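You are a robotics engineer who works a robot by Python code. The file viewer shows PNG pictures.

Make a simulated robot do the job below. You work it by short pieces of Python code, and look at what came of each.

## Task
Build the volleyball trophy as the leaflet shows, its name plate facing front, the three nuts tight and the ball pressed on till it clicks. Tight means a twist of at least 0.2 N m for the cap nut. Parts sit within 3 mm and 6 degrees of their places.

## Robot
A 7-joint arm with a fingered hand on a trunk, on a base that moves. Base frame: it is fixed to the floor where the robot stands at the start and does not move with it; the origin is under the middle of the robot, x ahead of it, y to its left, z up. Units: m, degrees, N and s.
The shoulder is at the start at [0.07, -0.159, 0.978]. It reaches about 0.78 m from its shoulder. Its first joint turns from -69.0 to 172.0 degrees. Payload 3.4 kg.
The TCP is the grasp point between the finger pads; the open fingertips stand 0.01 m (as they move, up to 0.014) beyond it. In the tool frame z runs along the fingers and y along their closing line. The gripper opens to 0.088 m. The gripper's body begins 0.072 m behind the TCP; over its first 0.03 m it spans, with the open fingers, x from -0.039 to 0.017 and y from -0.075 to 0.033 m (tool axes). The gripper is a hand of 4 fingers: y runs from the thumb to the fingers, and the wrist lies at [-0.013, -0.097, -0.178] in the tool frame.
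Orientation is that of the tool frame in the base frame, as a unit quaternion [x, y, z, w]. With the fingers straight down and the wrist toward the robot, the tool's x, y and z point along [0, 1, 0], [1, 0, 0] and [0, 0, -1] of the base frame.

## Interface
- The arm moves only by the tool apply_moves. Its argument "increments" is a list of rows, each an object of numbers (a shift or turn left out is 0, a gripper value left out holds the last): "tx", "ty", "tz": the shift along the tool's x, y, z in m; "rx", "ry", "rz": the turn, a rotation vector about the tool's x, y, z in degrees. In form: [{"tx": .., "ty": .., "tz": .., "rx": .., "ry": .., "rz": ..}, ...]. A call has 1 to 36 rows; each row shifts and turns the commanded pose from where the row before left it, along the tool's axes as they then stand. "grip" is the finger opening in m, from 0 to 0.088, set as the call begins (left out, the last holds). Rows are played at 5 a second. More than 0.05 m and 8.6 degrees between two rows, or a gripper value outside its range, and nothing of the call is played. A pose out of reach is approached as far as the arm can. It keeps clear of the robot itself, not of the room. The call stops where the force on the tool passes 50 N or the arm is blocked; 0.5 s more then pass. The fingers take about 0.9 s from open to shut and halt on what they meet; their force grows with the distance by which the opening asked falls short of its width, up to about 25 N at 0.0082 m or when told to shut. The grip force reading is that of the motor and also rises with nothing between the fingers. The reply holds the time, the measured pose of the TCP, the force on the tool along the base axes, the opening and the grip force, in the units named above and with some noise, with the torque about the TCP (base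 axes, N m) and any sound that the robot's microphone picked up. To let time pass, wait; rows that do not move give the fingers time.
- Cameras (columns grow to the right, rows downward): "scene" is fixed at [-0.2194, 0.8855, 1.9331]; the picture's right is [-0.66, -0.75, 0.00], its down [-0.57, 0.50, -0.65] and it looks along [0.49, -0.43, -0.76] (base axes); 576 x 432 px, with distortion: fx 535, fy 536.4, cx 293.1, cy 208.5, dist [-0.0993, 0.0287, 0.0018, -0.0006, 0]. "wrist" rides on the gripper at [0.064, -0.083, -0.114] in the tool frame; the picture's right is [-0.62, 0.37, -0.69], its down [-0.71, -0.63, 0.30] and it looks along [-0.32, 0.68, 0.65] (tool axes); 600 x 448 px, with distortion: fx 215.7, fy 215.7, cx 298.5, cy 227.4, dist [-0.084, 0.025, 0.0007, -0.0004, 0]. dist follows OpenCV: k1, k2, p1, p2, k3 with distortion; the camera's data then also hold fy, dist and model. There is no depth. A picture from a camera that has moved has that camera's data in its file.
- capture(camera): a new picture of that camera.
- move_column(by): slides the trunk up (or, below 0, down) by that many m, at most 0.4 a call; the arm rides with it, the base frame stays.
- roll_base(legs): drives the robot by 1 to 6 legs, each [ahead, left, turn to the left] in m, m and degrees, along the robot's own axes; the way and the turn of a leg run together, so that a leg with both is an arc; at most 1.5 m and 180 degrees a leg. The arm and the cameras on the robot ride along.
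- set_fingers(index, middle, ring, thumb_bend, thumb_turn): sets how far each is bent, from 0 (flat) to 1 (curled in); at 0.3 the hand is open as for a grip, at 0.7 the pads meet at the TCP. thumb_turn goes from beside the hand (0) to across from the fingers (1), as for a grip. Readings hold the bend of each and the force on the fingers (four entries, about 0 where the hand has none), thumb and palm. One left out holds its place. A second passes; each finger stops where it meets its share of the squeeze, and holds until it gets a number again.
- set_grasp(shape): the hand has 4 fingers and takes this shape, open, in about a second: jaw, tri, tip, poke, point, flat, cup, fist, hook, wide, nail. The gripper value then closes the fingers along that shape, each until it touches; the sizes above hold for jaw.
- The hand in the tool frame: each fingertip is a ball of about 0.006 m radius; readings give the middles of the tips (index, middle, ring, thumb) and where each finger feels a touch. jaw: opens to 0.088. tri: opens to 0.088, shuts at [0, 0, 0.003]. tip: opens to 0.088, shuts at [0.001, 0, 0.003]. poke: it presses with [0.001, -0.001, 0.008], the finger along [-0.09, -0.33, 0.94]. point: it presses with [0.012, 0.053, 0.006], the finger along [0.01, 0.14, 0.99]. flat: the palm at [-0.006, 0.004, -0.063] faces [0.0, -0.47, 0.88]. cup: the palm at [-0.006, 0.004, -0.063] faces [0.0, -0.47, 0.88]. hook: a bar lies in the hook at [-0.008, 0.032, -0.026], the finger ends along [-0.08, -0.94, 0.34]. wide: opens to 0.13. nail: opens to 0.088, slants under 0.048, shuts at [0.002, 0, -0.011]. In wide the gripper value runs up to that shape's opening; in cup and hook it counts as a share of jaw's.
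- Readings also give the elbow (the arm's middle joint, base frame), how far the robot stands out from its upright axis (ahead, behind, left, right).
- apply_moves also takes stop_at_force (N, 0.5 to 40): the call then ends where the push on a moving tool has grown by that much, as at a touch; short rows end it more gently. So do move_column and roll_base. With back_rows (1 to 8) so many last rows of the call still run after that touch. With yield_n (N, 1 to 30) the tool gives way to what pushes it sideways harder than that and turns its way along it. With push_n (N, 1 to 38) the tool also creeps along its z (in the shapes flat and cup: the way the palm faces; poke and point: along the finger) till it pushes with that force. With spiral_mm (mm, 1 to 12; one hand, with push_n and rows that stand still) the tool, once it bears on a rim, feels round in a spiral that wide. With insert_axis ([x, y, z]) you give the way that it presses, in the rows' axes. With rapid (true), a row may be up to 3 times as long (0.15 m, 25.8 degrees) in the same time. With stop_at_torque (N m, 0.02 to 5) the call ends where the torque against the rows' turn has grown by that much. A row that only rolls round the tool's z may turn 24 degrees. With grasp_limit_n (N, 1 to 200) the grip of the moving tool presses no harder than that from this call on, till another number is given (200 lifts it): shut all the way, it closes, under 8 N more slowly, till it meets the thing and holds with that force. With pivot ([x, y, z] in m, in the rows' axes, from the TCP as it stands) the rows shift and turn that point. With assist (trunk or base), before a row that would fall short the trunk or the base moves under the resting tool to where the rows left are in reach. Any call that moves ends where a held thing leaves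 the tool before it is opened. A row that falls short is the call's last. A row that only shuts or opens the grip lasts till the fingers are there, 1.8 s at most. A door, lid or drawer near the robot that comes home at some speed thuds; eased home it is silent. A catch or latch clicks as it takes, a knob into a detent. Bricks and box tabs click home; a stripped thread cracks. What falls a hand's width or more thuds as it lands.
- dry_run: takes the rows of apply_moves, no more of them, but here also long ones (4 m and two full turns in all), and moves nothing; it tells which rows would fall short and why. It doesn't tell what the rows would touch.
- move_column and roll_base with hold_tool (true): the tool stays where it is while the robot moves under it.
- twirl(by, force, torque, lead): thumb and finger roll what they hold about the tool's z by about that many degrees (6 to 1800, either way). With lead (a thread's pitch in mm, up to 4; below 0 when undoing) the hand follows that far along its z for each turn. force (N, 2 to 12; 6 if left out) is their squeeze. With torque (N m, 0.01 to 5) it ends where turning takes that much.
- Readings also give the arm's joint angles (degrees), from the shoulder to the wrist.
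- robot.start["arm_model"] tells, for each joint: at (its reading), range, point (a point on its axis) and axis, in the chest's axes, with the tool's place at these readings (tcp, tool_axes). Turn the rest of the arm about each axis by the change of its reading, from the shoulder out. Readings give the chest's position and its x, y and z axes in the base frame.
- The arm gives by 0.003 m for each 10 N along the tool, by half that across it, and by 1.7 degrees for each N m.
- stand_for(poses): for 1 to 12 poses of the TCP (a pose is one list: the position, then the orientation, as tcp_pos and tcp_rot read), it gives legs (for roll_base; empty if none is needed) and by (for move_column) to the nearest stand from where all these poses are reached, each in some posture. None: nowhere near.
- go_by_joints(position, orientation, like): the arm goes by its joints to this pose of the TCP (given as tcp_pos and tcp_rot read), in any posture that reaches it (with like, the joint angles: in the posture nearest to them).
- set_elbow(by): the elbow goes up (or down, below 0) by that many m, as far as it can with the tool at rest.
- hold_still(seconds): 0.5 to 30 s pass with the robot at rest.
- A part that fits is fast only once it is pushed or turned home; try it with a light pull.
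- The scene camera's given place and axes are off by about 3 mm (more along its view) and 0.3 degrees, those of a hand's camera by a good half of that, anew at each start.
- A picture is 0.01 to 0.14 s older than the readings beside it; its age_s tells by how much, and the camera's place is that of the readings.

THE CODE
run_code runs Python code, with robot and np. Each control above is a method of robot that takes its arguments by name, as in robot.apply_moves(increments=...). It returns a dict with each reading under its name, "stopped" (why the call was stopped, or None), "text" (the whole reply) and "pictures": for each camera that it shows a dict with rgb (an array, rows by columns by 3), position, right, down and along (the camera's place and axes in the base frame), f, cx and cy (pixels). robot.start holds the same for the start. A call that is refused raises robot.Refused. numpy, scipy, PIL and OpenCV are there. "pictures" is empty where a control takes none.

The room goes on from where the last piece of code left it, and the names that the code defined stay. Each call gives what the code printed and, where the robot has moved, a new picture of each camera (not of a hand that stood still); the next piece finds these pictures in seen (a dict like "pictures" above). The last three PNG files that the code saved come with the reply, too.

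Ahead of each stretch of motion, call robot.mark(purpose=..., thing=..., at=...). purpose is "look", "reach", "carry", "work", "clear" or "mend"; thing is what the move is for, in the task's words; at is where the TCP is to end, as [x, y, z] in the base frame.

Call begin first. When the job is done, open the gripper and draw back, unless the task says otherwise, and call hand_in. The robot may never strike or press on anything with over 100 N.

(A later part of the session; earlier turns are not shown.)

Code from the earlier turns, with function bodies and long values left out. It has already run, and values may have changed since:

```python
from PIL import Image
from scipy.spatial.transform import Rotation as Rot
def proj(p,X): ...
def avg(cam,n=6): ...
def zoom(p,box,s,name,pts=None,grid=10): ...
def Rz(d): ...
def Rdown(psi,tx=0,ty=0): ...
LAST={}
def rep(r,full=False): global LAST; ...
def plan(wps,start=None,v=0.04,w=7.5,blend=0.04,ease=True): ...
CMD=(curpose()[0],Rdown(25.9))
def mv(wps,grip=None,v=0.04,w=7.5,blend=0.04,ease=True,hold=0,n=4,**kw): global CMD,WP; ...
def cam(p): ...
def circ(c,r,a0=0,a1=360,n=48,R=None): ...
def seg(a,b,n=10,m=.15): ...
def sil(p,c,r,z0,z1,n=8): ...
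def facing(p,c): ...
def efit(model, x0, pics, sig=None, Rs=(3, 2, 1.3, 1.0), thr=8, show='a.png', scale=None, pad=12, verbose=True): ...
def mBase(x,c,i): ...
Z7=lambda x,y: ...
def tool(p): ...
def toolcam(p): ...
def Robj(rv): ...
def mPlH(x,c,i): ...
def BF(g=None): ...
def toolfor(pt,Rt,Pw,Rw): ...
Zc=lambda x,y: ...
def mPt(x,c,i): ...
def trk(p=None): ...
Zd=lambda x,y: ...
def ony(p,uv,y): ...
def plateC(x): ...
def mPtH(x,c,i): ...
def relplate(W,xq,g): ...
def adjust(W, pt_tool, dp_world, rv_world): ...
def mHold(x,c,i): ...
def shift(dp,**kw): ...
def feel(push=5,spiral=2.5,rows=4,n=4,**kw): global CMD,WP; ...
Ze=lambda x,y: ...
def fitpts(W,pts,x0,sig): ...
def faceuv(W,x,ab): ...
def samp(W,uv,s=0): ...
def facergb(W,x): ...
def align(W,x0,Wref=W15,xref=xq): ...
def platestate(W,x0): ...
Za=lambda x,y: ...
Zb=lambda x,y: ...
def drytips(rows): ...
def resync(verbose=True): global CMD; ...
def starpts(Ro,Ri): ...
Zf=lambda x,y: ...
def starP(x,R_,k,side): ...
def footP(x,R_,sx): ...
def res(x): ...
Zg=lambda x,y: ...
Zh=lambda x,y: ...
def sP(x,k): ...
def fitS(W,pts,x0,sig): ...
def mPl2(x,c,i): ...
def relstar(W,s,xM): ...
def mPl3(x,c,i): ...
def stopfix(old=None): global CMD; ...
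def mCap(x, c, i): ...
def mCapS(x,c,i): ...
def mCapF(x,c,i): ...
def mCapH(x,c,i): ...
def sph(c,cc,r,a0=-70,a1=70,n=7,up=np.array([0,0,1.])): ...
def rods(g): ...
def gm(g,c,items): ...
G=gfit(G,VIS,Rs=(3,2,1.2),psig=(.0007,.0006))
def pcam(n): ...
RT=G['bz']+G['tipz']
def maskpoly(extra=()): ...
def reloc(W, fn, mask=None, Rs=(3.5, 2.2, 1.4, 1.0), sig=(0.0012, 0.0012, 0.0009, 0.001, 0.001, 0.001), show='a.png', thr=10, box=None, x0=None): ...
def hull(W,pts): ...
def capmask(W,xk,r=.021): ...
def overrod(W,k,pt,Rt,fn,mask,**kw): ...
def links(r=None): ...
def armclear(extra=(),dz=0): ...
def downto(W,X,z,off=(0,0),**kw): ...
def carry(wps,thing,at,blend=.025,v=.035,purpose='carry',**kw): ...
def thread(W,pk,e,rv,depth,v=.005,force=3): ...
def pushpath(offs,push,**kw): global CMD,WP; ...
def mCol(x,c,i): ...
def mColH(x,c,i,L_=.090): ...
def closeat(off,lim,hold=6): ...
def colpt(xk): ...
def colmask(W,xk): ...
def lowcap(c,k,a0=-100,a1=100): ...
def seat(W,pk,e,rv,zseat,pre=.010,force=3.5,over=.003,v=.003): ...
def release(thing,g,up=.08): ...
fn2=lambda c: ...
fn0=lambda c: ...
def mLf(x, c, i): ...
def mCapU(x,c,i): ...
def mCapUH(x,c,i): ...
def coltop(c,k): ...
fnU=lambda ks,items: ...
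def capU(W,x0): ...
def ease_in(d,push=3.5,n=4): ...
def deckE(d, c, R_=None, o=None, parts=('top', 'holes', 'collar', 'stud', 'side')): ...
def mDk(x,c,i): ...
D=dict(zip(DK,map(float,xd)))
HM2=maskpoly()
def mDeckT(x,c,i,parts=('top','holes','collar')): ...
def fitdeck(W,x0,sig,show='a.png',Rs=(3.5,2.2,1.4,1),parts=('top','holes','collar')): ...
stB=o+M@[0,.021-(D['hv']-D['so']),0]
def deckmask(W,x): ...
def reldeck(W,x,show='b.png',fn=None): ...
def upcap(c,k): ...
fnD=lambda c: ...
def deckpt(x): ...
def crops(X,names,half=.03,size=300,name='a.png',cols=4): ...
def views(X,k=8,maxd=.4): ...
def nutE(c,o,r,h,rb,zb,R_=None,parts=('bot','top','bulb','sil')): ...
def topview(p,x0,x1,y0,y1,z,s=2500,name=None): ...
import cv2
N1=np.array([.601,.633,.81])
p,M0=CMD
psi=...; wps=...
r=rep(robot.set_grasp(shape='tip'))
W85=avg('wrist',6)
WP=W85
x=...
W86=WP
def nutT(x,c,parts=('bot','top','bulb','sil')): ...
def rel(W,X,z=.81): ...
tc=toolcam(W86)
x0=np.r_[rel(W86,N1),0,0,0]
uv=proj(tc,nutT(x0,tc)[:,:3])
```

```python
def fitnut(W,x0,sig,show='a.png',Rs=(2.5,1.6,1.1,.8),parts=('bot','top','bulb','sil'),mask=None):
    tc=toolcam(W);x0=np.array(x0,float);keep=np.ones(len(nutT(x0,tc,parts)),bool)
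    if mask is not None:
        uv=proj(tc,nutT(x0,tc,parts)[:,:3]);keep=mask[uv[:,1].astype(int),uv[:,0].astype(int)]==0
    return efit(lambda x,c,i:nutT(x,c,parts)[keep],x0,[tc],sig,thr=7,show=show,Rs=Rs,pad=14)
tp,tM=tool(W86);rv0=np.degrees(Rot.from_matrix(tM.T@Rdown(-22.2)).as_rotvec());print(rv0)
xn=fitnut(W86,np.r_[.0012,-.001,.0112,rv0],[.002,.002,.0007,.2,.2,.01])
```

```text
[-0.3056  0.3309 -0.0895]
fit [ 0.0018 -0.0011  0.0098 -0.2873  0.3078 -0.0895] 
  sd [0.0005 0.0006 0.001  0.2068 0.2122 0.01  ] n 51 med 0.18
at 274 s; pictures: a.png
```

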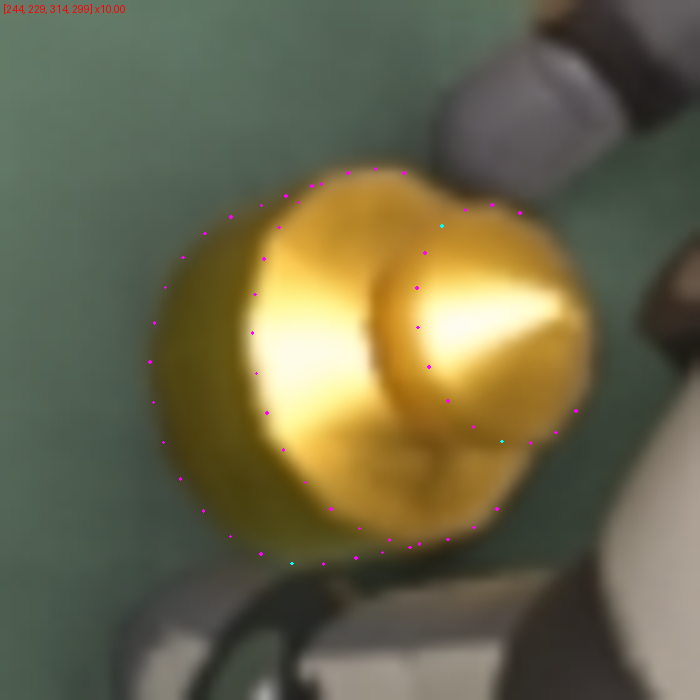

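```python
W87=closeat([.001,.0002,0],10,hold=5);print(LAST['touch'] if 'touch' in LAST else None)
def nutE(c,o,r,h,rb,zb,R_=None,parts=('bot','top','bulb','sil'),yaw=None):
    R_=np.eye(3) if R_ is None else R_;z=R_[:,2];o=np.array(o,float);dd=R_.T@(c['position']-o);f=np.degrees(np.arctan2(dd[1],dd[0]))
    def poly(oo,a0,a1,n):
        if yaw is None: return circ(oo,r,a0,a1,n=n,R=R_)
        a=np.linspace(a0,a1,n);k=np.round((a-yaw-15)/30);an=np.radians(yaw+15+30*k);ar=np.radians(a);rr=r*1.0115*np.cos(np.radians(15))/np.cos(ar-an)
        return np.c_[oo+(rr[:,None]*np.c_[np.cos(ar),np.sin(ar),0*ar])@R_.T,np.c_[-np.sin(an),np.cos(an),0*an]@R_.T]
    E=[]
    if 'bot' in parts: E+=[poly(o,f-80,f+80,18)]
    if 'top' in parts: E+=[poly(o+z*h,f-115,f+115,30)]
    if 'bulb' in parts: E+=[circ(o+z*zb,rb,f+75,f+125,n=5,R=R_),circ(o+z*zb,rb,f-125,f-75,n=5,R=R_)]
    if 'sil' in parts:
        b=np.degrees(np.arccos(r/np.hypot(*dd[:2])))
        for sg in(1,-1):
            u=R_@[r*np.cos(np.radians(f+sg*b)),r*np.sin(np.radians(f+sg*b)),0];E+=[seg(o+u,o+u+z*h,3,.25)]
    return np.vstack(E)
# shape from two close views with the 12-gon
best=None
for y0 in (0,10,20):
    x=efit(lambda x,c,i:nutE(c,[x[0]+(i==1)*x[7],x[1]+(i==1)*x[8],.81+(i==1)*x[9]],*x[2:6],yaw=x[6]),[N1[0],N1[1],.013,.012,.008,.0225,y0,0,0,0],[W85,W86],[.002,.002,.0005,.001,.001,.002,10,.001,.001,.0005],Rs=(2,1.3,.8),show='a.png',pad=10)
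```

```text
t 275.7 p [0.6021 0.6322 0.8217] psi -22.2 z [-0.006 -0.002 -1.   ] F [0.6, 0.8, -0.5] T [-0.02, 0.01, 0.0] w 0.0201 ff 4.4 q [ 84. -20.  28.  17. -71. -66.  92.] STOP: None
   >> mean force: [0.08, -0.02, 0.01]
   >> touch: [[0.0005, 0.0116, 0.0037], -, -, [-0.0011, -0.0138, 0.002]]
   >> joints allow a turn about the tool's z of: [0.0, -70.0]
   [[-0.0004, 0.0164, 0.0045], [-0.0068, -0.0028, -0.0464], [-0.0214, -0.0067, -0.0519], [0.0004, -0.0191, 0.002]] [3.8, 0.0, 0.0, 0.0, 3.8, 0.0]
[[0.0005, 0.0116, 0.0037], None, None, [-0.0011, -0.0138, 0.002]]
fit [ 0.6007  0.6337  0.0133  0.0117  0.0083  0.0214 12.3025  0.0009 -0.0006  0.0003] 
  sd [0.0001 0.0002 0.0001 0.0003 0.0002 0.0006 1.8687 0.0005 0.0008 0.0013] n 123 med 0.1
fit [ 0.6007  0.6337  0.0133  0.0117  0.0084  0.0214 12.2939  0.0009 -0.0006  0.0003] 
  sd [0.0001 0.0002 0.0001 0.0003 0.0002 0.0006 1.8517 0.0005 0.0008 0.0013] n 123 med 0.1
fit [ 0.6007  0.6337  0.0133  0.0117  0.0084  0.0214 12.4473  0.0009 -0.0006  0.0003] 
  sd [0.0001 0.0002 0.0001 0.0003 0.0002 0.0006 1.8676 0.0005 0.0008 0.0013] n 123 med 0.1
at 276 s; pictures: scene, wrist, a.png
```

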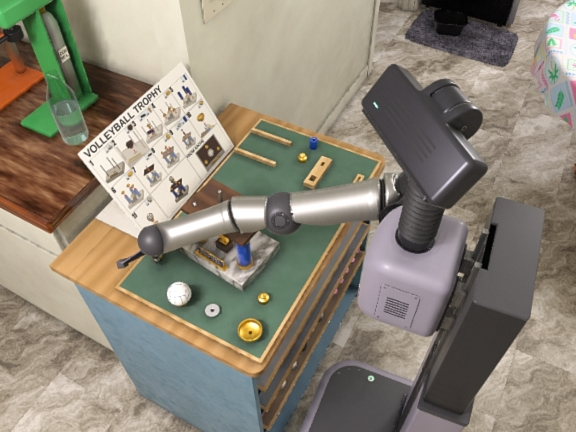

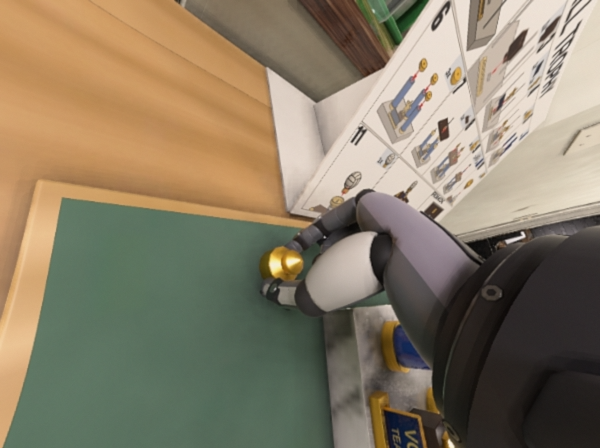

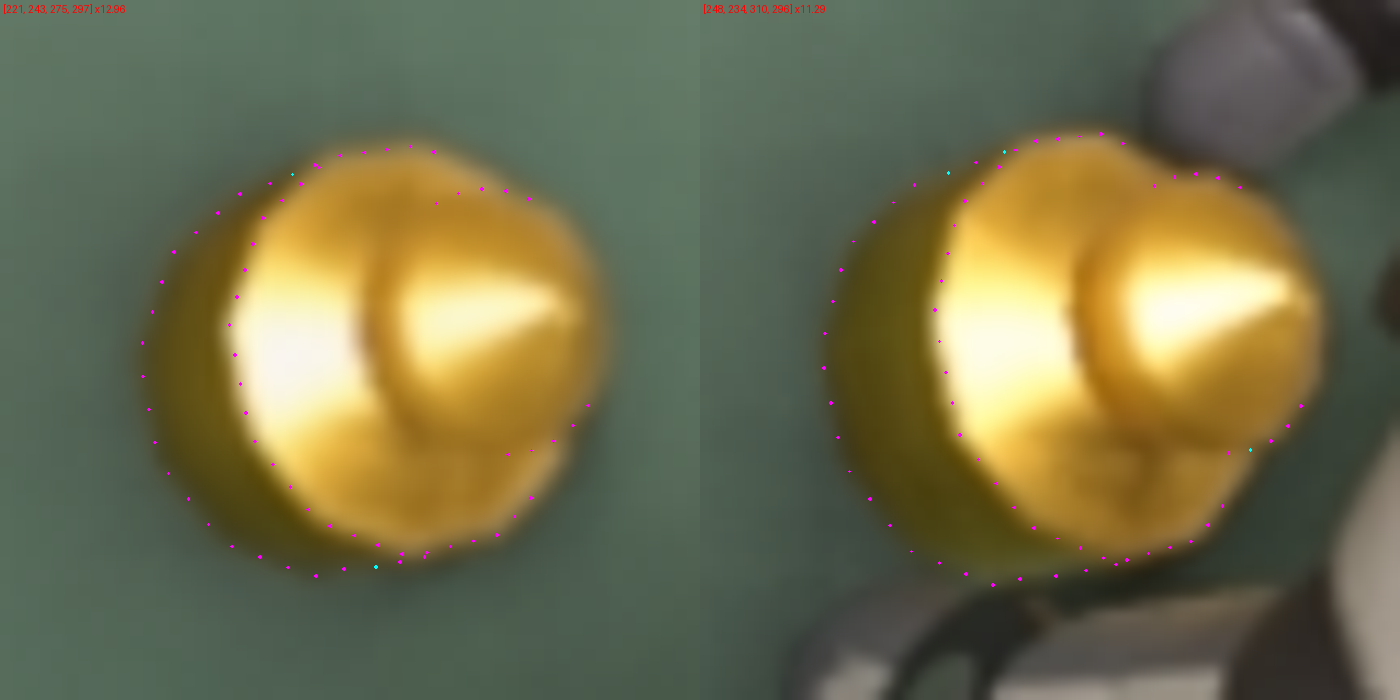

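```python
NU=dict(r=.0132,h=.0118,rb=.0083,zb=.0215)
def nutT(x,c,parts=('bot','top','bulb','sil')): return nutE(c,x[:3],NU['r'],NU['h'],NU['rb'],NU['zb'],Robj(list(x[3:5])+[0]),parts,yaw=x[5])
RD=[np.r_[rods(G)[k][:2],RT] for k in range(3)];print(RD)
W87=avg('wrist',6)
p,M0=CMD;Mr=Rdown(-30)
wps=[(p+[-.002,0,.10],M0),([.585,.60,1.02],Rdown(-25)),([RD[0][0],RD[0][1],1.02],Mr),([RD[0][0],RD[0][1],1.003],Mr)]
W88=carry(wps,'cap nut 1',[RD[0][0],RD[0][1],.984],blend=.015,v=.03)
W88=avg('wrist',8)
zoom(W88,(200,200,340,340),7,'c.png');Image.fromarray(W88['rgb']).resize((1200,896),Image.BICUBIC).save('b.png')
```

```text
[array([0.5615, 0.518 , 0.9761]), array([0.4216, 0.4838, 0.9761]), array([0.5081, 0.4332, 0.9761])]
t 279.3 p [0.5615 0.5175 1.0028] psi -30.2 z [-0.004 -0.    -1.   ] F [-0.5, -0.3, -0.1] T [0.03, 0.0, 0.0] w 0.0206 ff 4.5 q [133.   5.  35.  84. -71. -71. 112.] STOP: None
   >> touch: [[0.0009, 0.0123, 0.0041], -, -, [-0.0005, -0.0138, 0.002]]
   >> joints allow a turn about the tool's z of: [70.0, -180.0]
  tracking err [-0.     -0.0005 -0.0008] [-0.2597  0.2845 -0.0656]
   [[-0.0004, 0.0164, 0.0045], [-0.0074, -0.0017, -0.0471], [-0.0215, -0.0043, -0.054], [0.0005, -0.0175, 0.003]] [3.7, 0.0, 0.1, 0.0, 3.5, 0.1]
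at 279 s; pictures: scene, wrist, c.png, b.png
```

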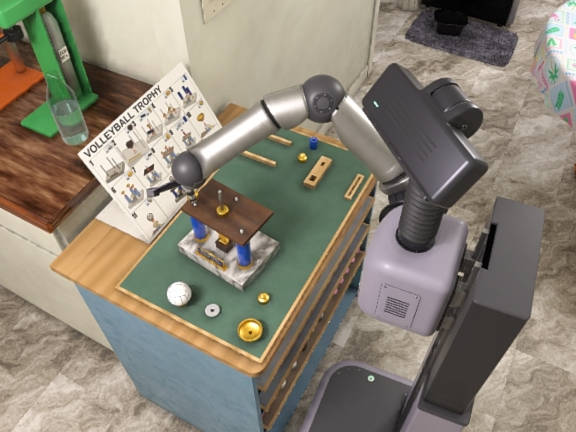

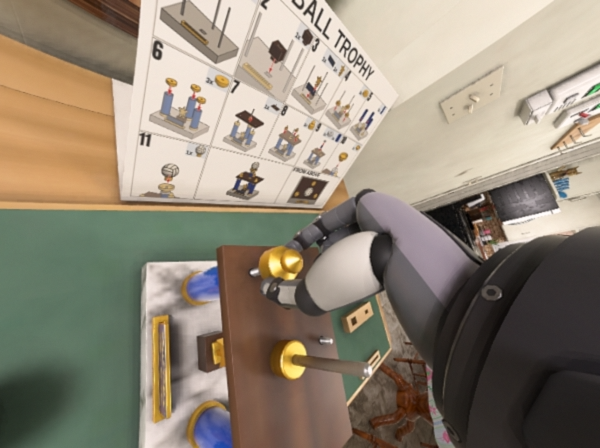

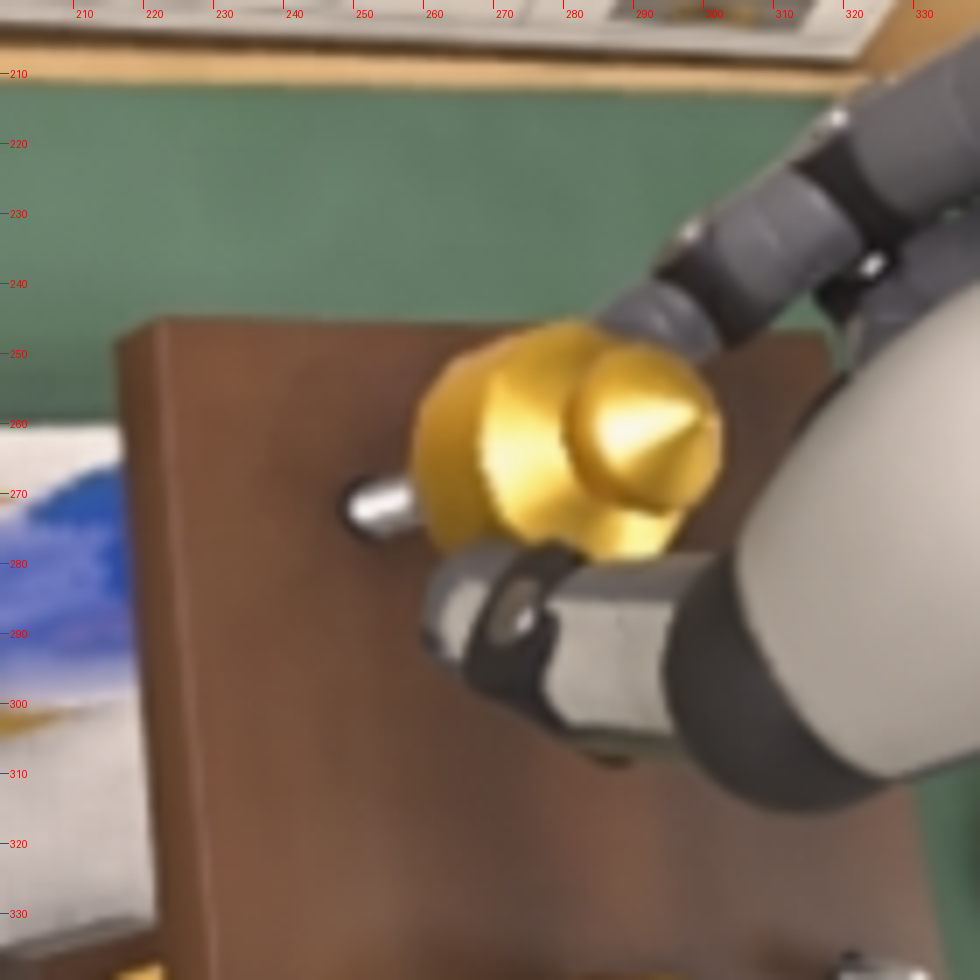

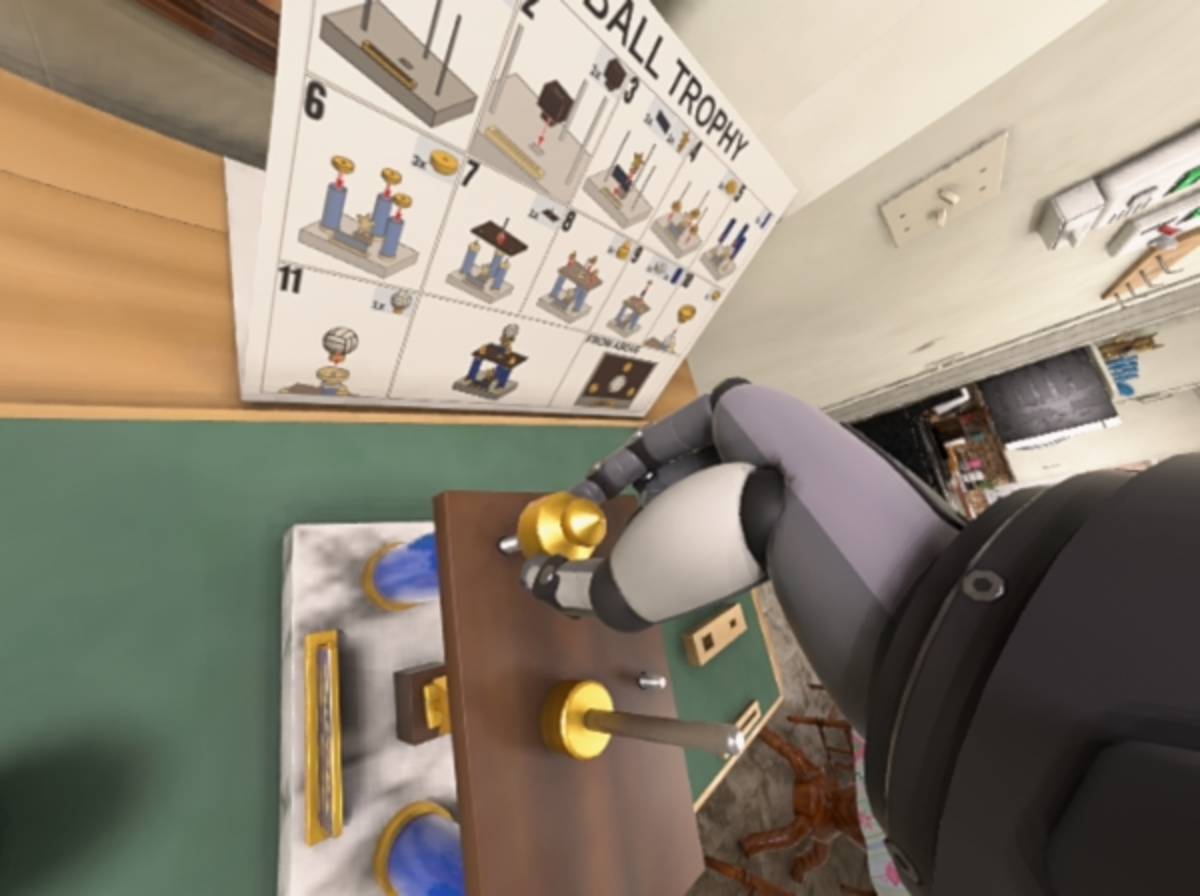

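```python
oB,MB=BF()
Dw=dict(D);Dw['yaw']=G['byaw']+.1;oc=(RD[0]+RD[1])/2-Rz(Dw['yaw'])@[0,D['hv'],0]+[.0003,0,0];Dw['x'],Dw['y'],Dw['z']=oc[0],oc[1],.964;Dw['T']=.012
def studE(c,d=None,z0=.018):
    d=d or Dw;s=np.array([d['x'],d['y'],d['z']])+Rz(d['yaw'])@[0,d['so'],0]
    return sil(c,s,.003,s[2]+z0,s[2]+d['sh']-.004,8)
def rodE(c,k,X=None,z1=.9745):
    X=RD[k] if X is None else X;f=facing(c,X)
    return np.vstack([sil(c,X,.003,.9665,z1,4),circ([X[0],X[1],.964],.003,f-60,f+60,n=5)])
def fnT(c,ks=(0,1,2)): return np.vstack([deckE(Dw,c,parts=('top','collar')),studE(c)]+[rodE(c,k) for k in ks])
def nutmask(W,xn,pad=3):
    tc=toolcam(W);R_=Robj(list(xn[3:5])+[0]);P=np.vstack([circ(xn[:3]+R_[:,2]*h,r,R=R_)[:,:3] for h,r in [(0,.0135),(.012,.0135),(.022,.0085),(.03,.001)]])
    m=np.zeros((448,600),np.uint8);cv2.fillConvexPoly(m,cv2.convexHull(np.round(proj(tc,P)).astype(np.int32)),1)
    return cv2.dilate(m,np.ones((2*pad+1,2*pad+1),np.uint8))
TH=np.zeros((448,600),np.uint8);cv2.fillPoly(TH,[np.array([[258,284],[266,276],[282,275],[286,279],[303,277],[315,255],[340,235],[375,230],[385,285],[340,315],[312,319],[280,311],[262,297]],np.int32)],1)
IX=np.zeros((448,600),np.uint8);cv2.fillPoly(IX,[np.array([[281,245],[292,236],[300,226],[318,213],[360,190],[375,190],[380,235],[322,256],[304,254],[292,247]],np.int32)],1)
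best=[]
for y0 in (0,10,20):
    best.append(fitnut(W88,[.0005,-.0008,.0112,0,0,y0],[.001,.0004,.0005,3,3,10],mask=TH|IX))
xn=best[1]
tp,tM,c=reloc(W88,fnT,(HM2>0)|(TH>0)|(IX>0)|(nutmask(W88,xn)>0),show='b.png')
Pn=tp+tM@xn[:3];print('nut bottom rel tip',Pn-RD[0],'tilt',np.degrees(np.cross([0,0,1],tM@Robj(list(xn[3:5])+[0])[:,2])))
```

```text
fit [ 0.0017 -0.0008  0.0106 -0.0568  0.0454  9.5373] 
  sd [0.0003 0.0004 0.0007 1.2521 1.0499 3.5123] n 40 med 0.14
fit [ 0.0017 -0.0008  0.0106  0.1234 -0.0644  9.9436] 
  sd [0.0003 0.0004 0.0007 1.2435 1.0369 3.0351] n 40 med 0.14
fit [ 0.0018 -0.0008  0.0104 -0.6767 -0.0526 16.1997] 
  sd [0.0003 0.0004 0.0008 1.4354 1.064  4.2724] n 41 med 0.15
  reloc [-0.0007 -0.0006  0.0009 -0.     -0.0001 -0.0002] sd [0.0002 0.0002 0.0003] n 58 / 139 med 0.21
nut bottom rel tip [-0.0006  0.0007  0.0164] tilt [-0.2549  0.4181  0.    ]
at 279 s; pictures: a.png, b.png
```

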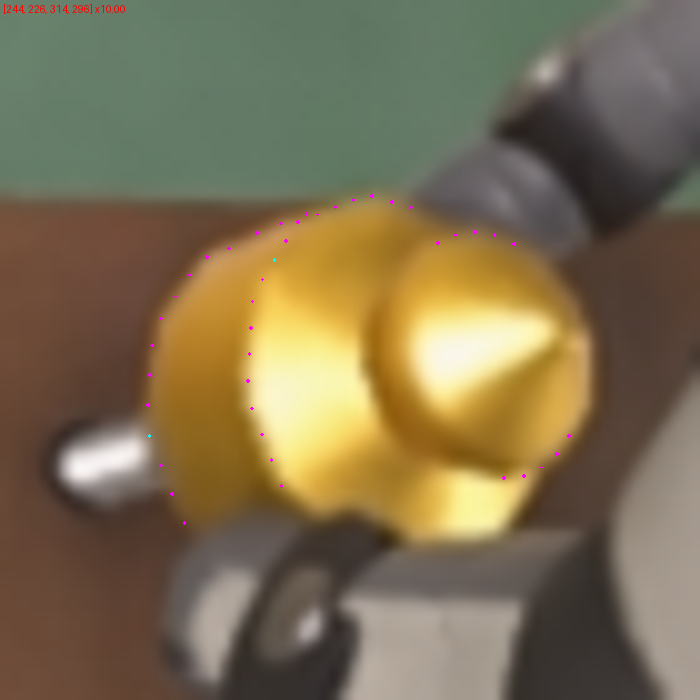

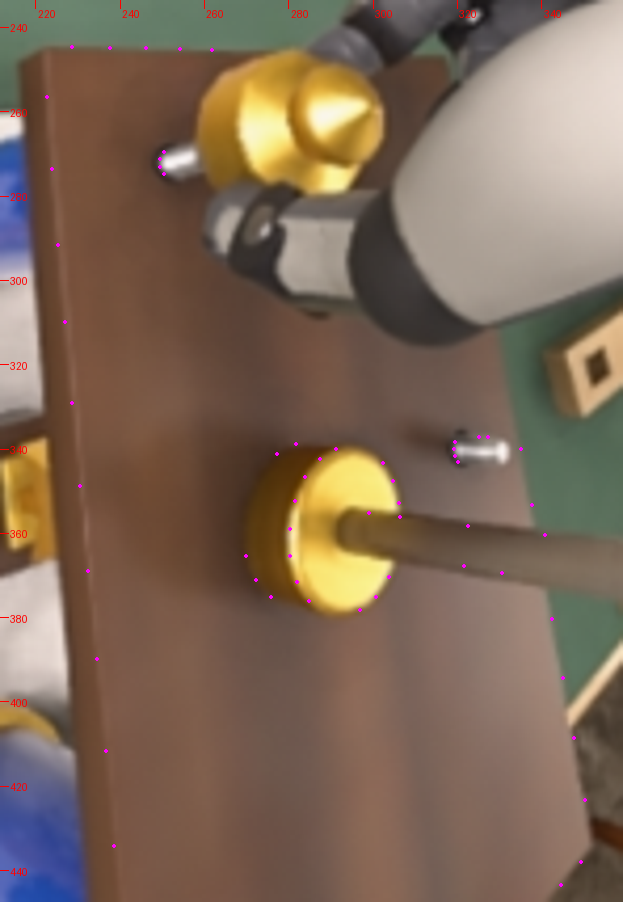

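```python
def nutrel(W,k,xn,show='b.png',sig=[.001,.0004,.0005,3,3,10],fn=None,fit=True):
    if fit: xn=fitnut(W,xn,sig,mask=TH|IX)
    tp,tM,c=reloc(W,fn or fnT,(HM2>0)|(TH>0)|(IX>0)|(nutmask(W,xn)>0),show=show)
    e=tp+tM@xn[:3]-RD[k];rv=np.degrees(np.cross([0,0,1],tM@Robj(list(xn[3:5])+[0])[:,2]));print('  nut bottom rel tip',e,'tilt',rv,'tcp z',round(tp[2],4));return xn,e,rv
e=Pn-RD[0]
p1,M1=adjust(W88,xn[:3],np.array([-e[0],-e[1],.003-e[2]]),np.array([.15,-.25,0]))
mv([(p1,M1),(p1+[0,0,-.011],M1)],v=.003,blend=.001,ease=False,stop_at_force=2.5);stopfix(M1)
W89=avg('wrist',8);print(LAST['finger forces']);xn,e,rv=nutrel(W89,0,xn)
```

```text
t 281.7 p [0.5624 0.5171 0.9779] psi -30.1 z [ 0.001  0.003 -1.   ] F [0.0, 0.4, -0.5] T [0.0, 0.0, 0.02] w 0.02 ff 4.1 q [132.   4.  33.  85. -73. -68. 116.] STOP: None
   >> touch: [[0.001, 0.0122, 0.0031], -, -, [-0.0005, -0.0141, 0.0018]]
   >> joints allow a turn about the tool's z of: [70.0, -190.0]
[3.5, 0.1, 0.0, 0.0, 3.7, 0.1]
fit [ 0.0015 -0.0008  0.0106 -0.8604  0.0509 13.9747] 
  sd [0.0003 0.0003 0.0005 1.2611 0.8829 3.0993] n 42 med 0.1
  reloc [ 0.0004 -0.0002  0.0004 -0.0001 -0.0001 -0.0003] sd [0.0002 0.0002 0.0003] n 56 / 139 med 0.21
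  nut bottom rel tip [ 0.0003  0.0003 -0.0078] tilt [-0.155  -0.7293  0.    ] tcp z 0.9789
at 282 s; pictures: scene, wrist, a.png, b.png
```

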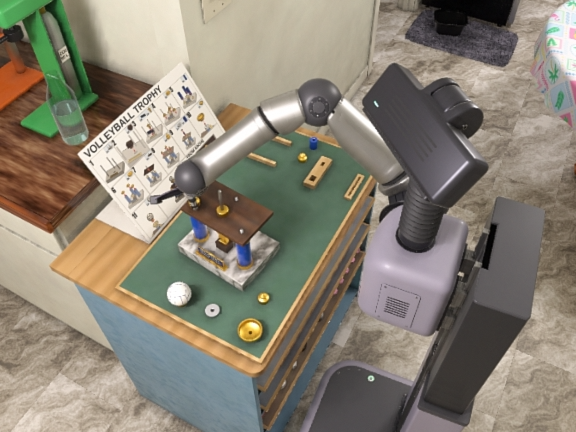

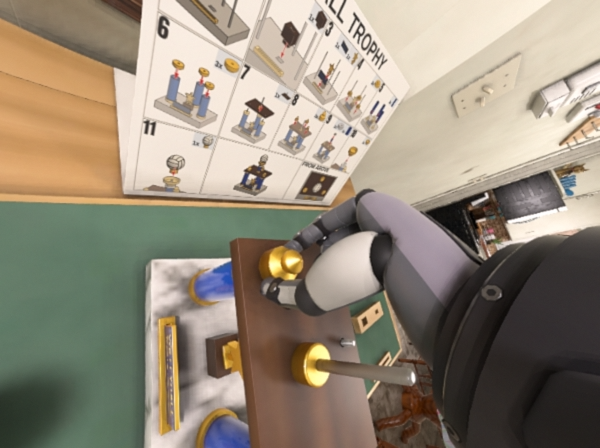

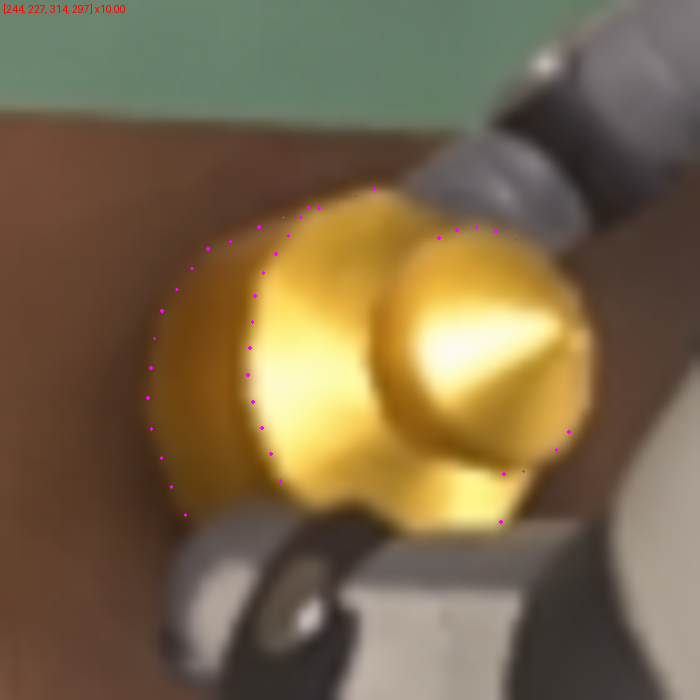

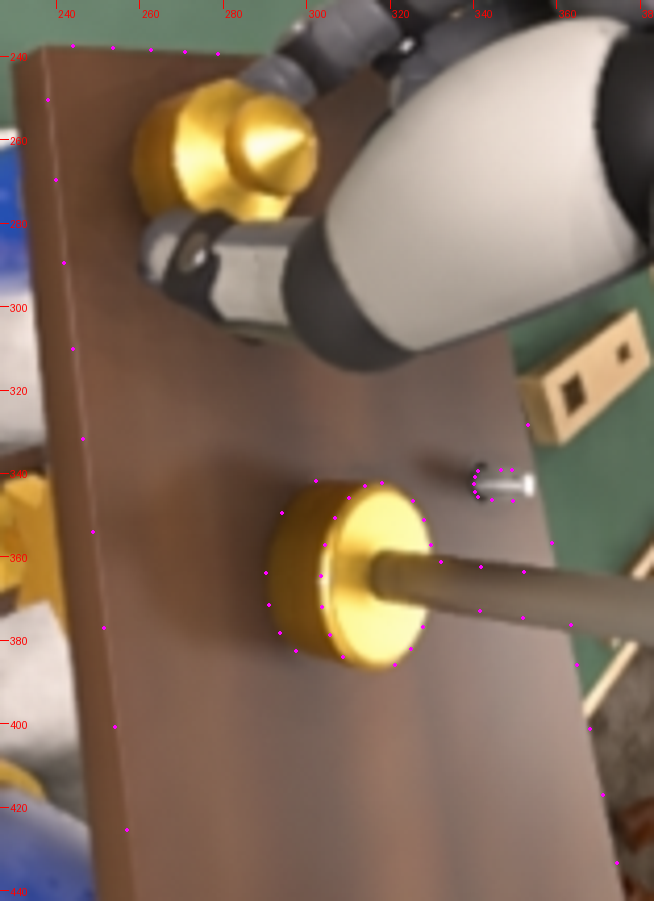

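```python
p,M0=CMD
mv([(p+[-.0002,-.0002,-.005],M0)],v=.001,ease=False,stop_at_force=2.0);stopfix(M0)
W90=avg('wrist',8);print(LAST['finger forces']);xn,e,rv=nutrel(W90,0,xn)
```

```text
t 283.1 p [0.5624 0.5175 0.9774] psi -30.1 z [-0.001  0.002 -1.   ] F [-0.7, -0.2, 0.5] T [-0.03, -0.02, -0.02] w 0.022 ff 5.7 q [131.   4.  33.  85. -72. -68. 115.] STOP: stopped in row 4: the force on the tool changed by as much as was asked; the commanded pose now lies on the row's line, as far along as the tool got
   >> touch: [[0.0006, 0.0121, 0.0027], -, -, [-0.0019, -0.013, 0.0018]]
   >> joints allow a turn about the tool's z of: [70.0, -190.0]
   >> stopped in row 4: the force on the tool changed by as much as was asked; the commanded pose now lies on the row's line, as far along as the tool got
  resync [ 0.0003 -0.0003  0.0006] [-0.1871 -0.0501  0.023 ] res 0.0009
[4.9, 0.0, 0.0, 0.1, 4.9, 0.0]
fit [ 0.0014 -0.0008  0.0096 -1.3703  0.0852 14.3976] 
  sd [0.0003 0.0004 0.0007 1.2865 0.8972 3.3793] n 42 med 0.09
  reloc [ 0.0003  0.      0.0007 -0.     -0.0002 -0.0004] sd [0.0002 0.0002 0.0003] n 54 / 139 med 0.24
  nut bottom rel tip [ 0.0004  0.0001 -0.0078] tilt [-0.4872 -1.095   0.    ] tcp z 0.9779
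at 283 s; pictures: scene, wrist, a.png, b.png
```

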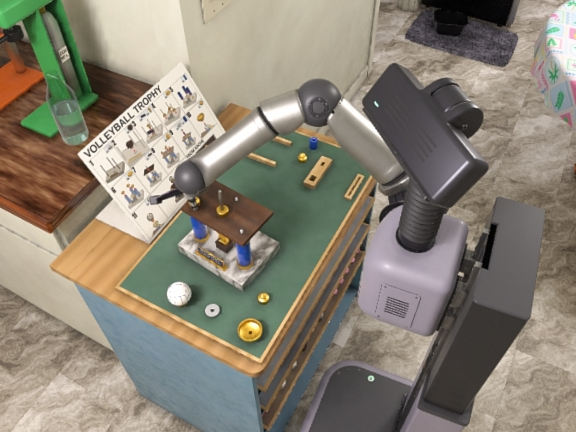

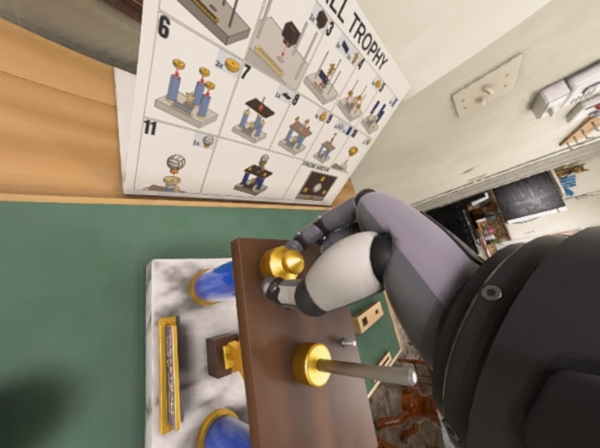

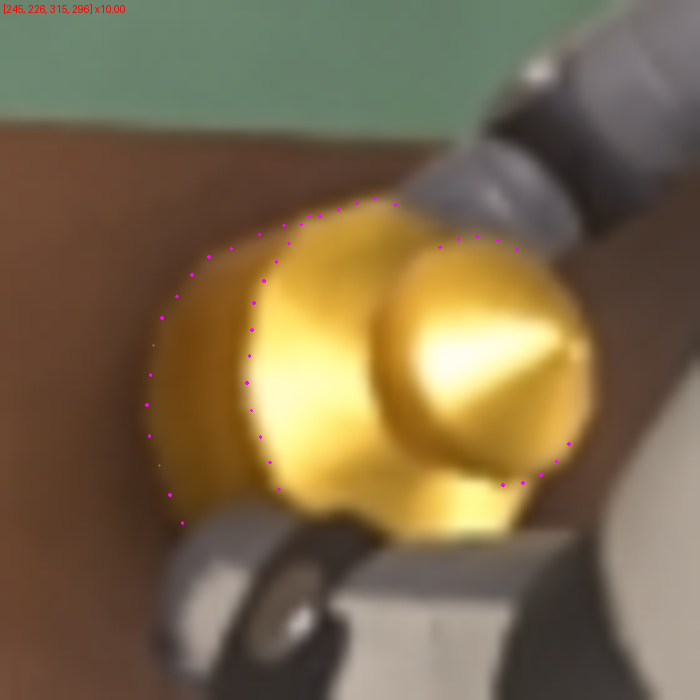

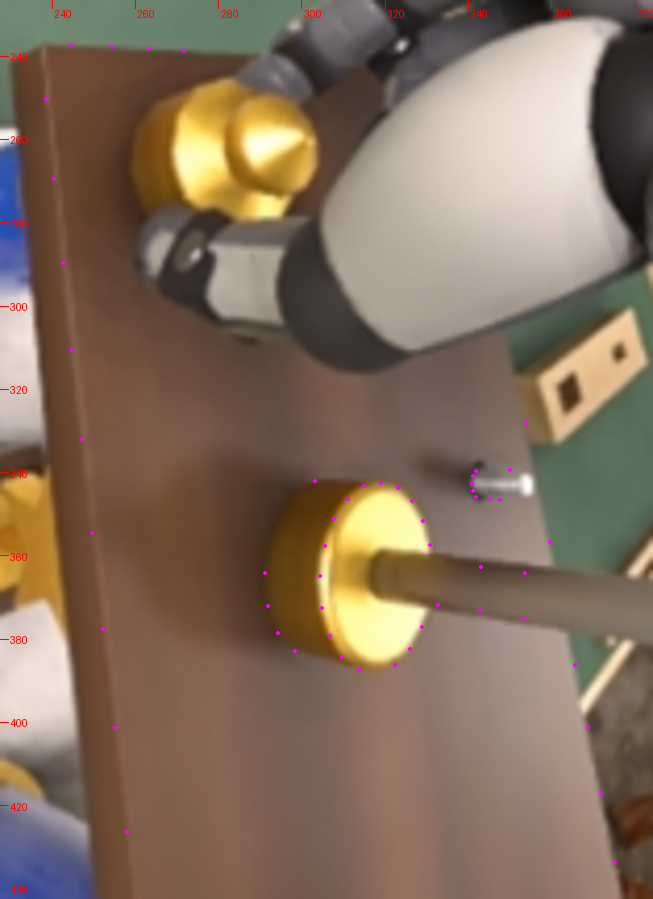

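```python
robot.mark(purpose='work',thing='cap nut 1',at=[float(RD[0][0]),float(RD[0][1]),.975])
p,M0=CMD
mv([(p+M0@[.001,0,0],M0)],ease=False,grasp_limit_n=200);print(LAST['finger forces'])
r=rep(robot.twirl(by=360,force=7,torque=.26,lead=1.2),full=True)
W91=avg('wrist',8);WP=W91
xn1,e,rv=nutrel(W91,0,xn+[-.001,0,0,0,0,0],sig=[.001,.001,.002,1,1,15])
```

```text
t 283.8 p [0.5612 0.5165 0.9784] psi -30.1 z [ 0.001  0.003 -1.   ] F [-0.4, -0.9, -0.8] T [-0.01, 0.01, -0.01] w 0.0213 ff 10.8 q [131.   4.  33.  85. -72. -68. 116.] STOP: None
   >> touch: [[0.0012, 0.0127, 0.0032], -, -, [0.001, -0.0136, 0.0024]]
   >> joints allow a turn about the tool's z of: [70.0, -180.0]
[10.1, 0.0, 0.0, 0.0, 10.0, 0.1]
time: 304.3
tcp_pos: [0.5623, 0.5181, 0.976]
tcp_rot: [0.866, 0.499, 0.0, -0.001]
contact_force: [-0.5, 0.5, 0.3]
ft_torque: [0.01, -0.02, -0.03]
gripper_width: 0.0304
finger_force: 0.0
shape: tip
bend: [0.58, 0.95, 0.97, 0.57, 1.0]
finger forces: [0.0, 0.0, 0.0, 0.0, 0.0, 0.0]
fingertips: [[0.0054, 0.0195, 0.0027], [-0.0072, -0.003, -0.0422], [-0.0209, -0.005, -0.05], [-0.0061, -0.021, 0.0018]]
joint angles: [131.1, 3.6, 33.1, 84.6, -72.5, -67.4, 115.5]
elbow: [0.3535, 0.326, 1.294]
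trunk travel left (down, up): [-0.75, 0.09]
robot x, y, heading: [0.0168, 0.3418, 26.0]
stands out: [0.606, 0.239, 0.253, 0.25]
chest position: [0.0153, 0.341, 1.1272]
chest axes: [[0.8988, 0.4383, -0.0008], [-0.4383, 0.8988, 0.0006], [0.001, -0.0002, 1.0]]
fingers rolled: 359.0
strokes: 10
fit [ 0.0003 -0.0008  0.009  -1.23   -0.2986 27.0738] 
  sd [0.0004 0.0007 0.001  0.908  0.9828 3.6898] n 40 med 0.12
  reloc [-0.0006 -0.0003  0.      0.0001 -0.0001 -0.0003] sd [0.0002 0.0002 0.0003] n 54 / 139 med 0.22
  nut bottom rel tip [ 0.0001  0.0004 -0.0084] tilt [-0.7624 -0.9042  0.    ] tcp z 0.9767
at 304 s; pictures: scene, wrist, a.png, b.png
```

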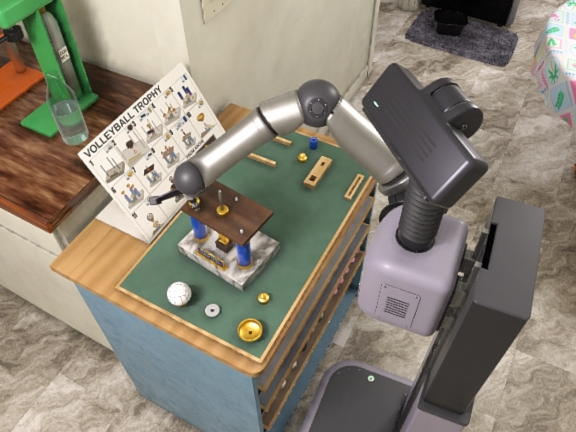

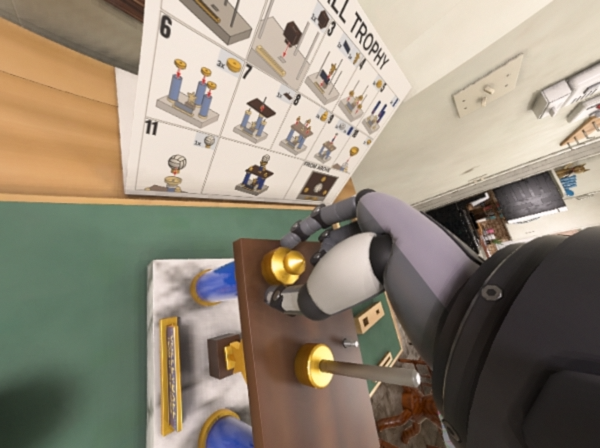

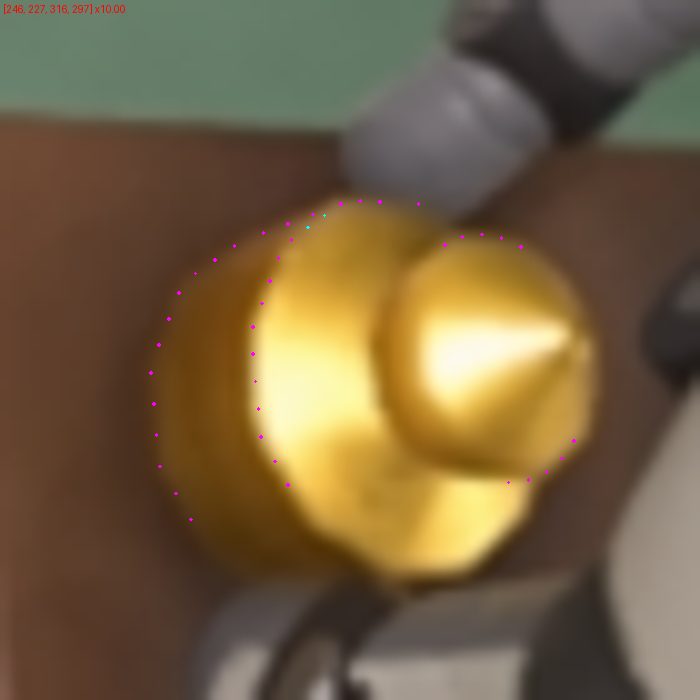

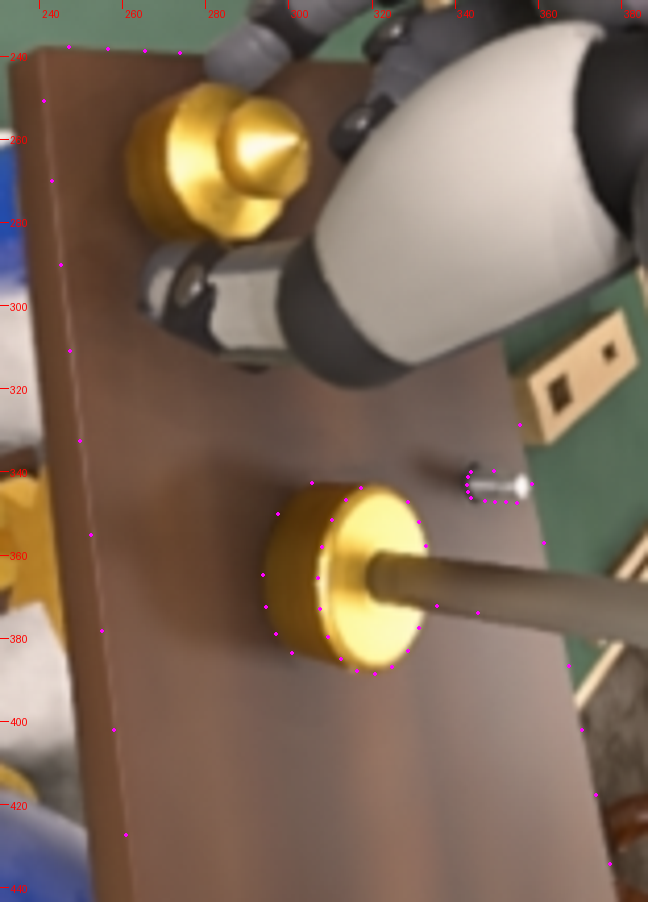

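```python
def nutz(W,k,z0,off=(0.0002,0.0002),show='a.png',xnm=None,fn=None,mask=None):
    xnm=np.array([.0005,-.0008,.0095,0,0,0]) if xnm is None else xnm
    tp,tM,c=reloc(W,fn or fnT,(HM2>0)|(TH>0)|(IX>0)|(nutmask(W,xnm,5)>0),show=None)
    out=[]
    f=lambda x,c,i:nutE(c,[RD[k][0]+off[0],RD[k][1]+off[1],x[0]],NU['r'],NU['h'],NU['rb'],NU['zb'],None,yaw=x[1])
    uv=proj(c,f([z0,0],c,0)[:,:3]);keep=((TH|IX) if mask is None else mask)[uv[:,1].astype(int),uv[:,0].astype(int)]==0
    for y0 in (5,20): out.append(efit(lambda x,c,i:f(x,c,i)[keep],[z0,y0],[c],[.002,10],Rs=(2.5,1.5,1,.8),thr=6,show=show,verbose=False))
    print('  nut bottom over deck',[(round((o[0]-.964)*1e3,2),round(o[1]%30,1)) for o in out],'tcp z',round(tp[2],4));return out
for W in (W89,W90,W91): nutz(W,0,.968)
```

```text
reloc [ 0.0004 -0.0002  0.0004 -0.0001 -0.0001 -0.0003] sd [0.0002 0.0002 0.0003] n 56 / 139 med 0.21
  nut bottom over deck [(np.float64(4.19), np.float64(9.6)), (np.float64(4.15), np.float64(14.1))] tcp z 0.9789
  reloc [ 0.0003  0.      0.0007 -0.     -0.0002 -0.0004] sd [0.0002 0.0002 0.0003] n 54 / 139 med 0.24
  nut bottom over deck [(np.float64(4.26), np.float64(14.0)), (np.float64(4.24), np.float64(15.0))] tcp z 0.9779
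  reloc [-0.0006 -0.0003  0.      0.0001 -0.0001 -0.0003] sd [0.0002 0.0002 0.0003] n 54 / 139 med 0.22
  nut bottom over deck [(np.float64(3.15), np.float64(28.7)), (np.float64(3.15), np.float64(27.5))] tcp z 0.9767
at 304 s; pictures: a.png
```

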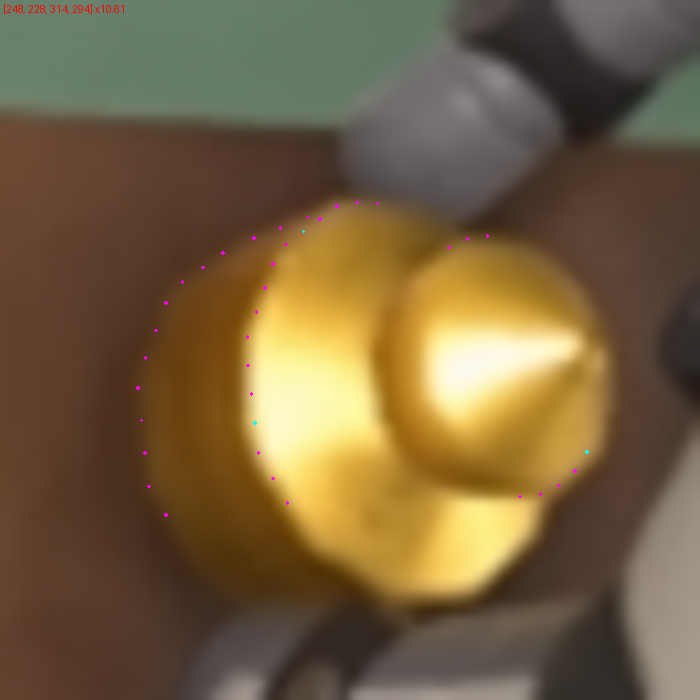

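```python
r=rep(robot.twirl(by=1080,force=7,torque=.27,lead=.75),full=True)
W92=avg('wrist',8);WP=W92
o_=nutz(W92,0,.965)
```

```text
time: 367.3
tcp_pos: [0.5622, 0.5177, 0.9744]
tcp_rot: [0.968, 0.251, 0.001, -0.002]
contact_force: [-0.1, -1.0, 0.4]
mean force: [0.21, -0.01, -0.08]
ft_torque: [0.0, 0.01, 0.01]
gripper_width: 0.0339
finger_force: 0.0
shape: tip
bend: [0.55, 0.93, 0.95, 0.54, 1.0]
finger forces: [0.0, 0.0, 0.0, 0.0, 0.0, 0.1]
fingertips: [[-0.0001, 0.0218, 0.0033], [-0.0075, -0.0047, -0.0401], [-0.0208, -0.0056, -0.047], [-0.0001, -0.0233, 0.0015]]
joint angles: [126.6, -11.9, 18.3, 64.9, -43.6, -79.1, 123.8]
elbow: [0.3258, 0.3917, 1.2691]
trunk travel left (down, up): [-0.75, 0.09]
robot x, y, heading: [0.0168, 0.3418, 26.0]
stands out: [0.65, 0.239, 0.253, 0.25]
chest position: [0.0152, 0.3412, 1.1274]
chest axes: [[0.8988, 0.4383, -0.0009], [-0.4383, 0.8988, 0.0004], [0.001, 0.0, 1.0]]
fingers rolled: 1080.0
strokes: 27
  reloc [-0.0018 -0.0007 -0.0005  0.     -0.0001 -0.0002] sd [0.0002 0.0003 0.0003] n 46 / 139 med 0.22
  nut bottom over deck [(np.float64(0.8), np.float64(4.7)), (np.float64(0.83), np.float64(18.9))] tcp z 0.974
at 367 s; pictures: scene, wrist, a.png
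```

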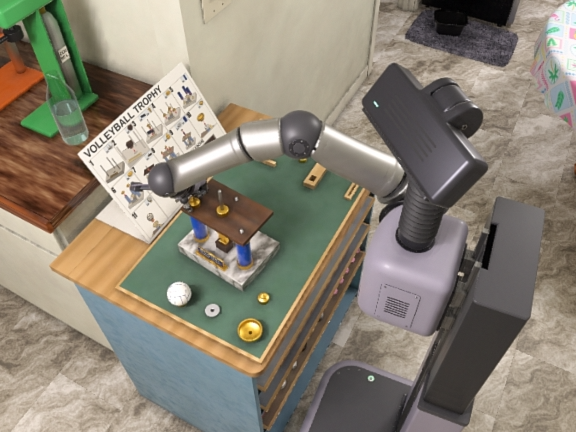

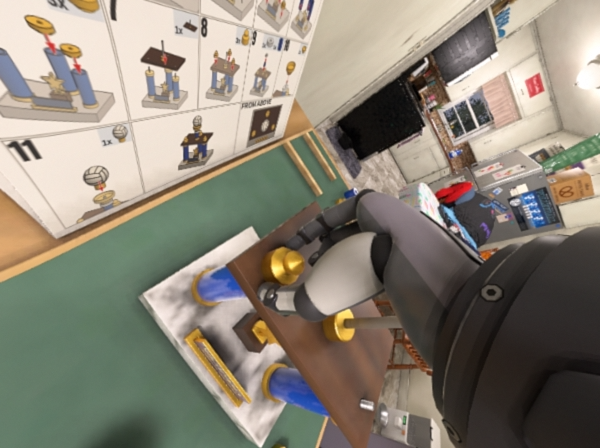

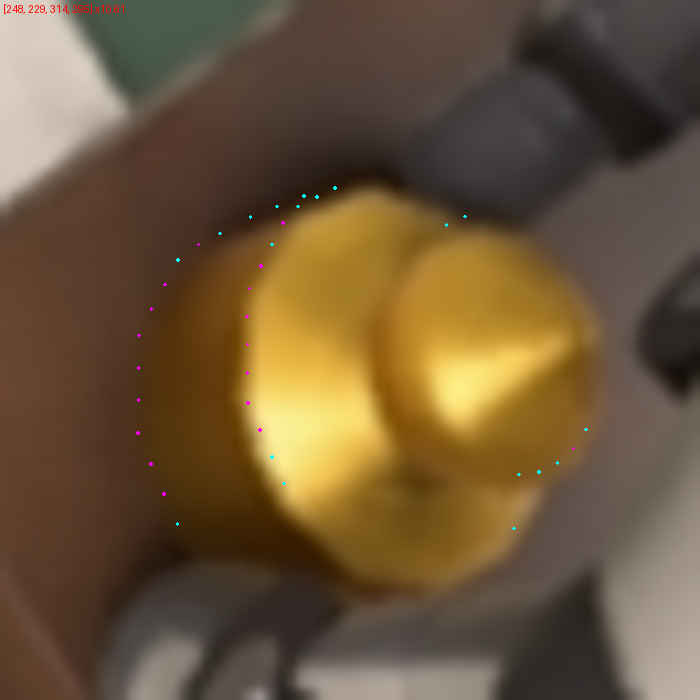

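```python
print(r['stopped'])
m=(HM2>0)|(TH>0)|(IX>0)|(nutmask(W92,np.array([.0005,-.0008,.0095,0,0,0]),5)>0)
tp,tM,c=reloc(W92,fnT,m,show='a.png',sig=(.002,.002,.001,.002,.002,.02))
tp,tM,c=reloc(W92,lambda c:np.vstack([gm(G,c,['base013'])]+[lowcap(c,k,-80,80)[:20] for k in (0,1)]),m,show='b.png',sig=(.002,.002,.001,.002,.002,.02))
S1=avg('scene',6);cs=cam(S1)
uv=proj(cs,np.vstack([gm(G,cs,['base013']),deckE(Dw,cs,parts=('top',))])[:,:3]);zoom(S1,(165,170,295,300),7,'c.png',pts=uv)
```

```text
None
  reloc [-0.0014 -0.0014 -0.0007 -0.0001 -0.0006 -0.0048] sd [0.0004 0.0004 0.0004] n 48 / 139 med 0.21
  reloc [-0.0019  0.0008  0.     -0.0001  0.0012  0.007 ] sd [0.0005 0.0005 0.0005] n 57 / 82 med 0.16
at 367 s; pictures: a.png, b.png, c.png
```

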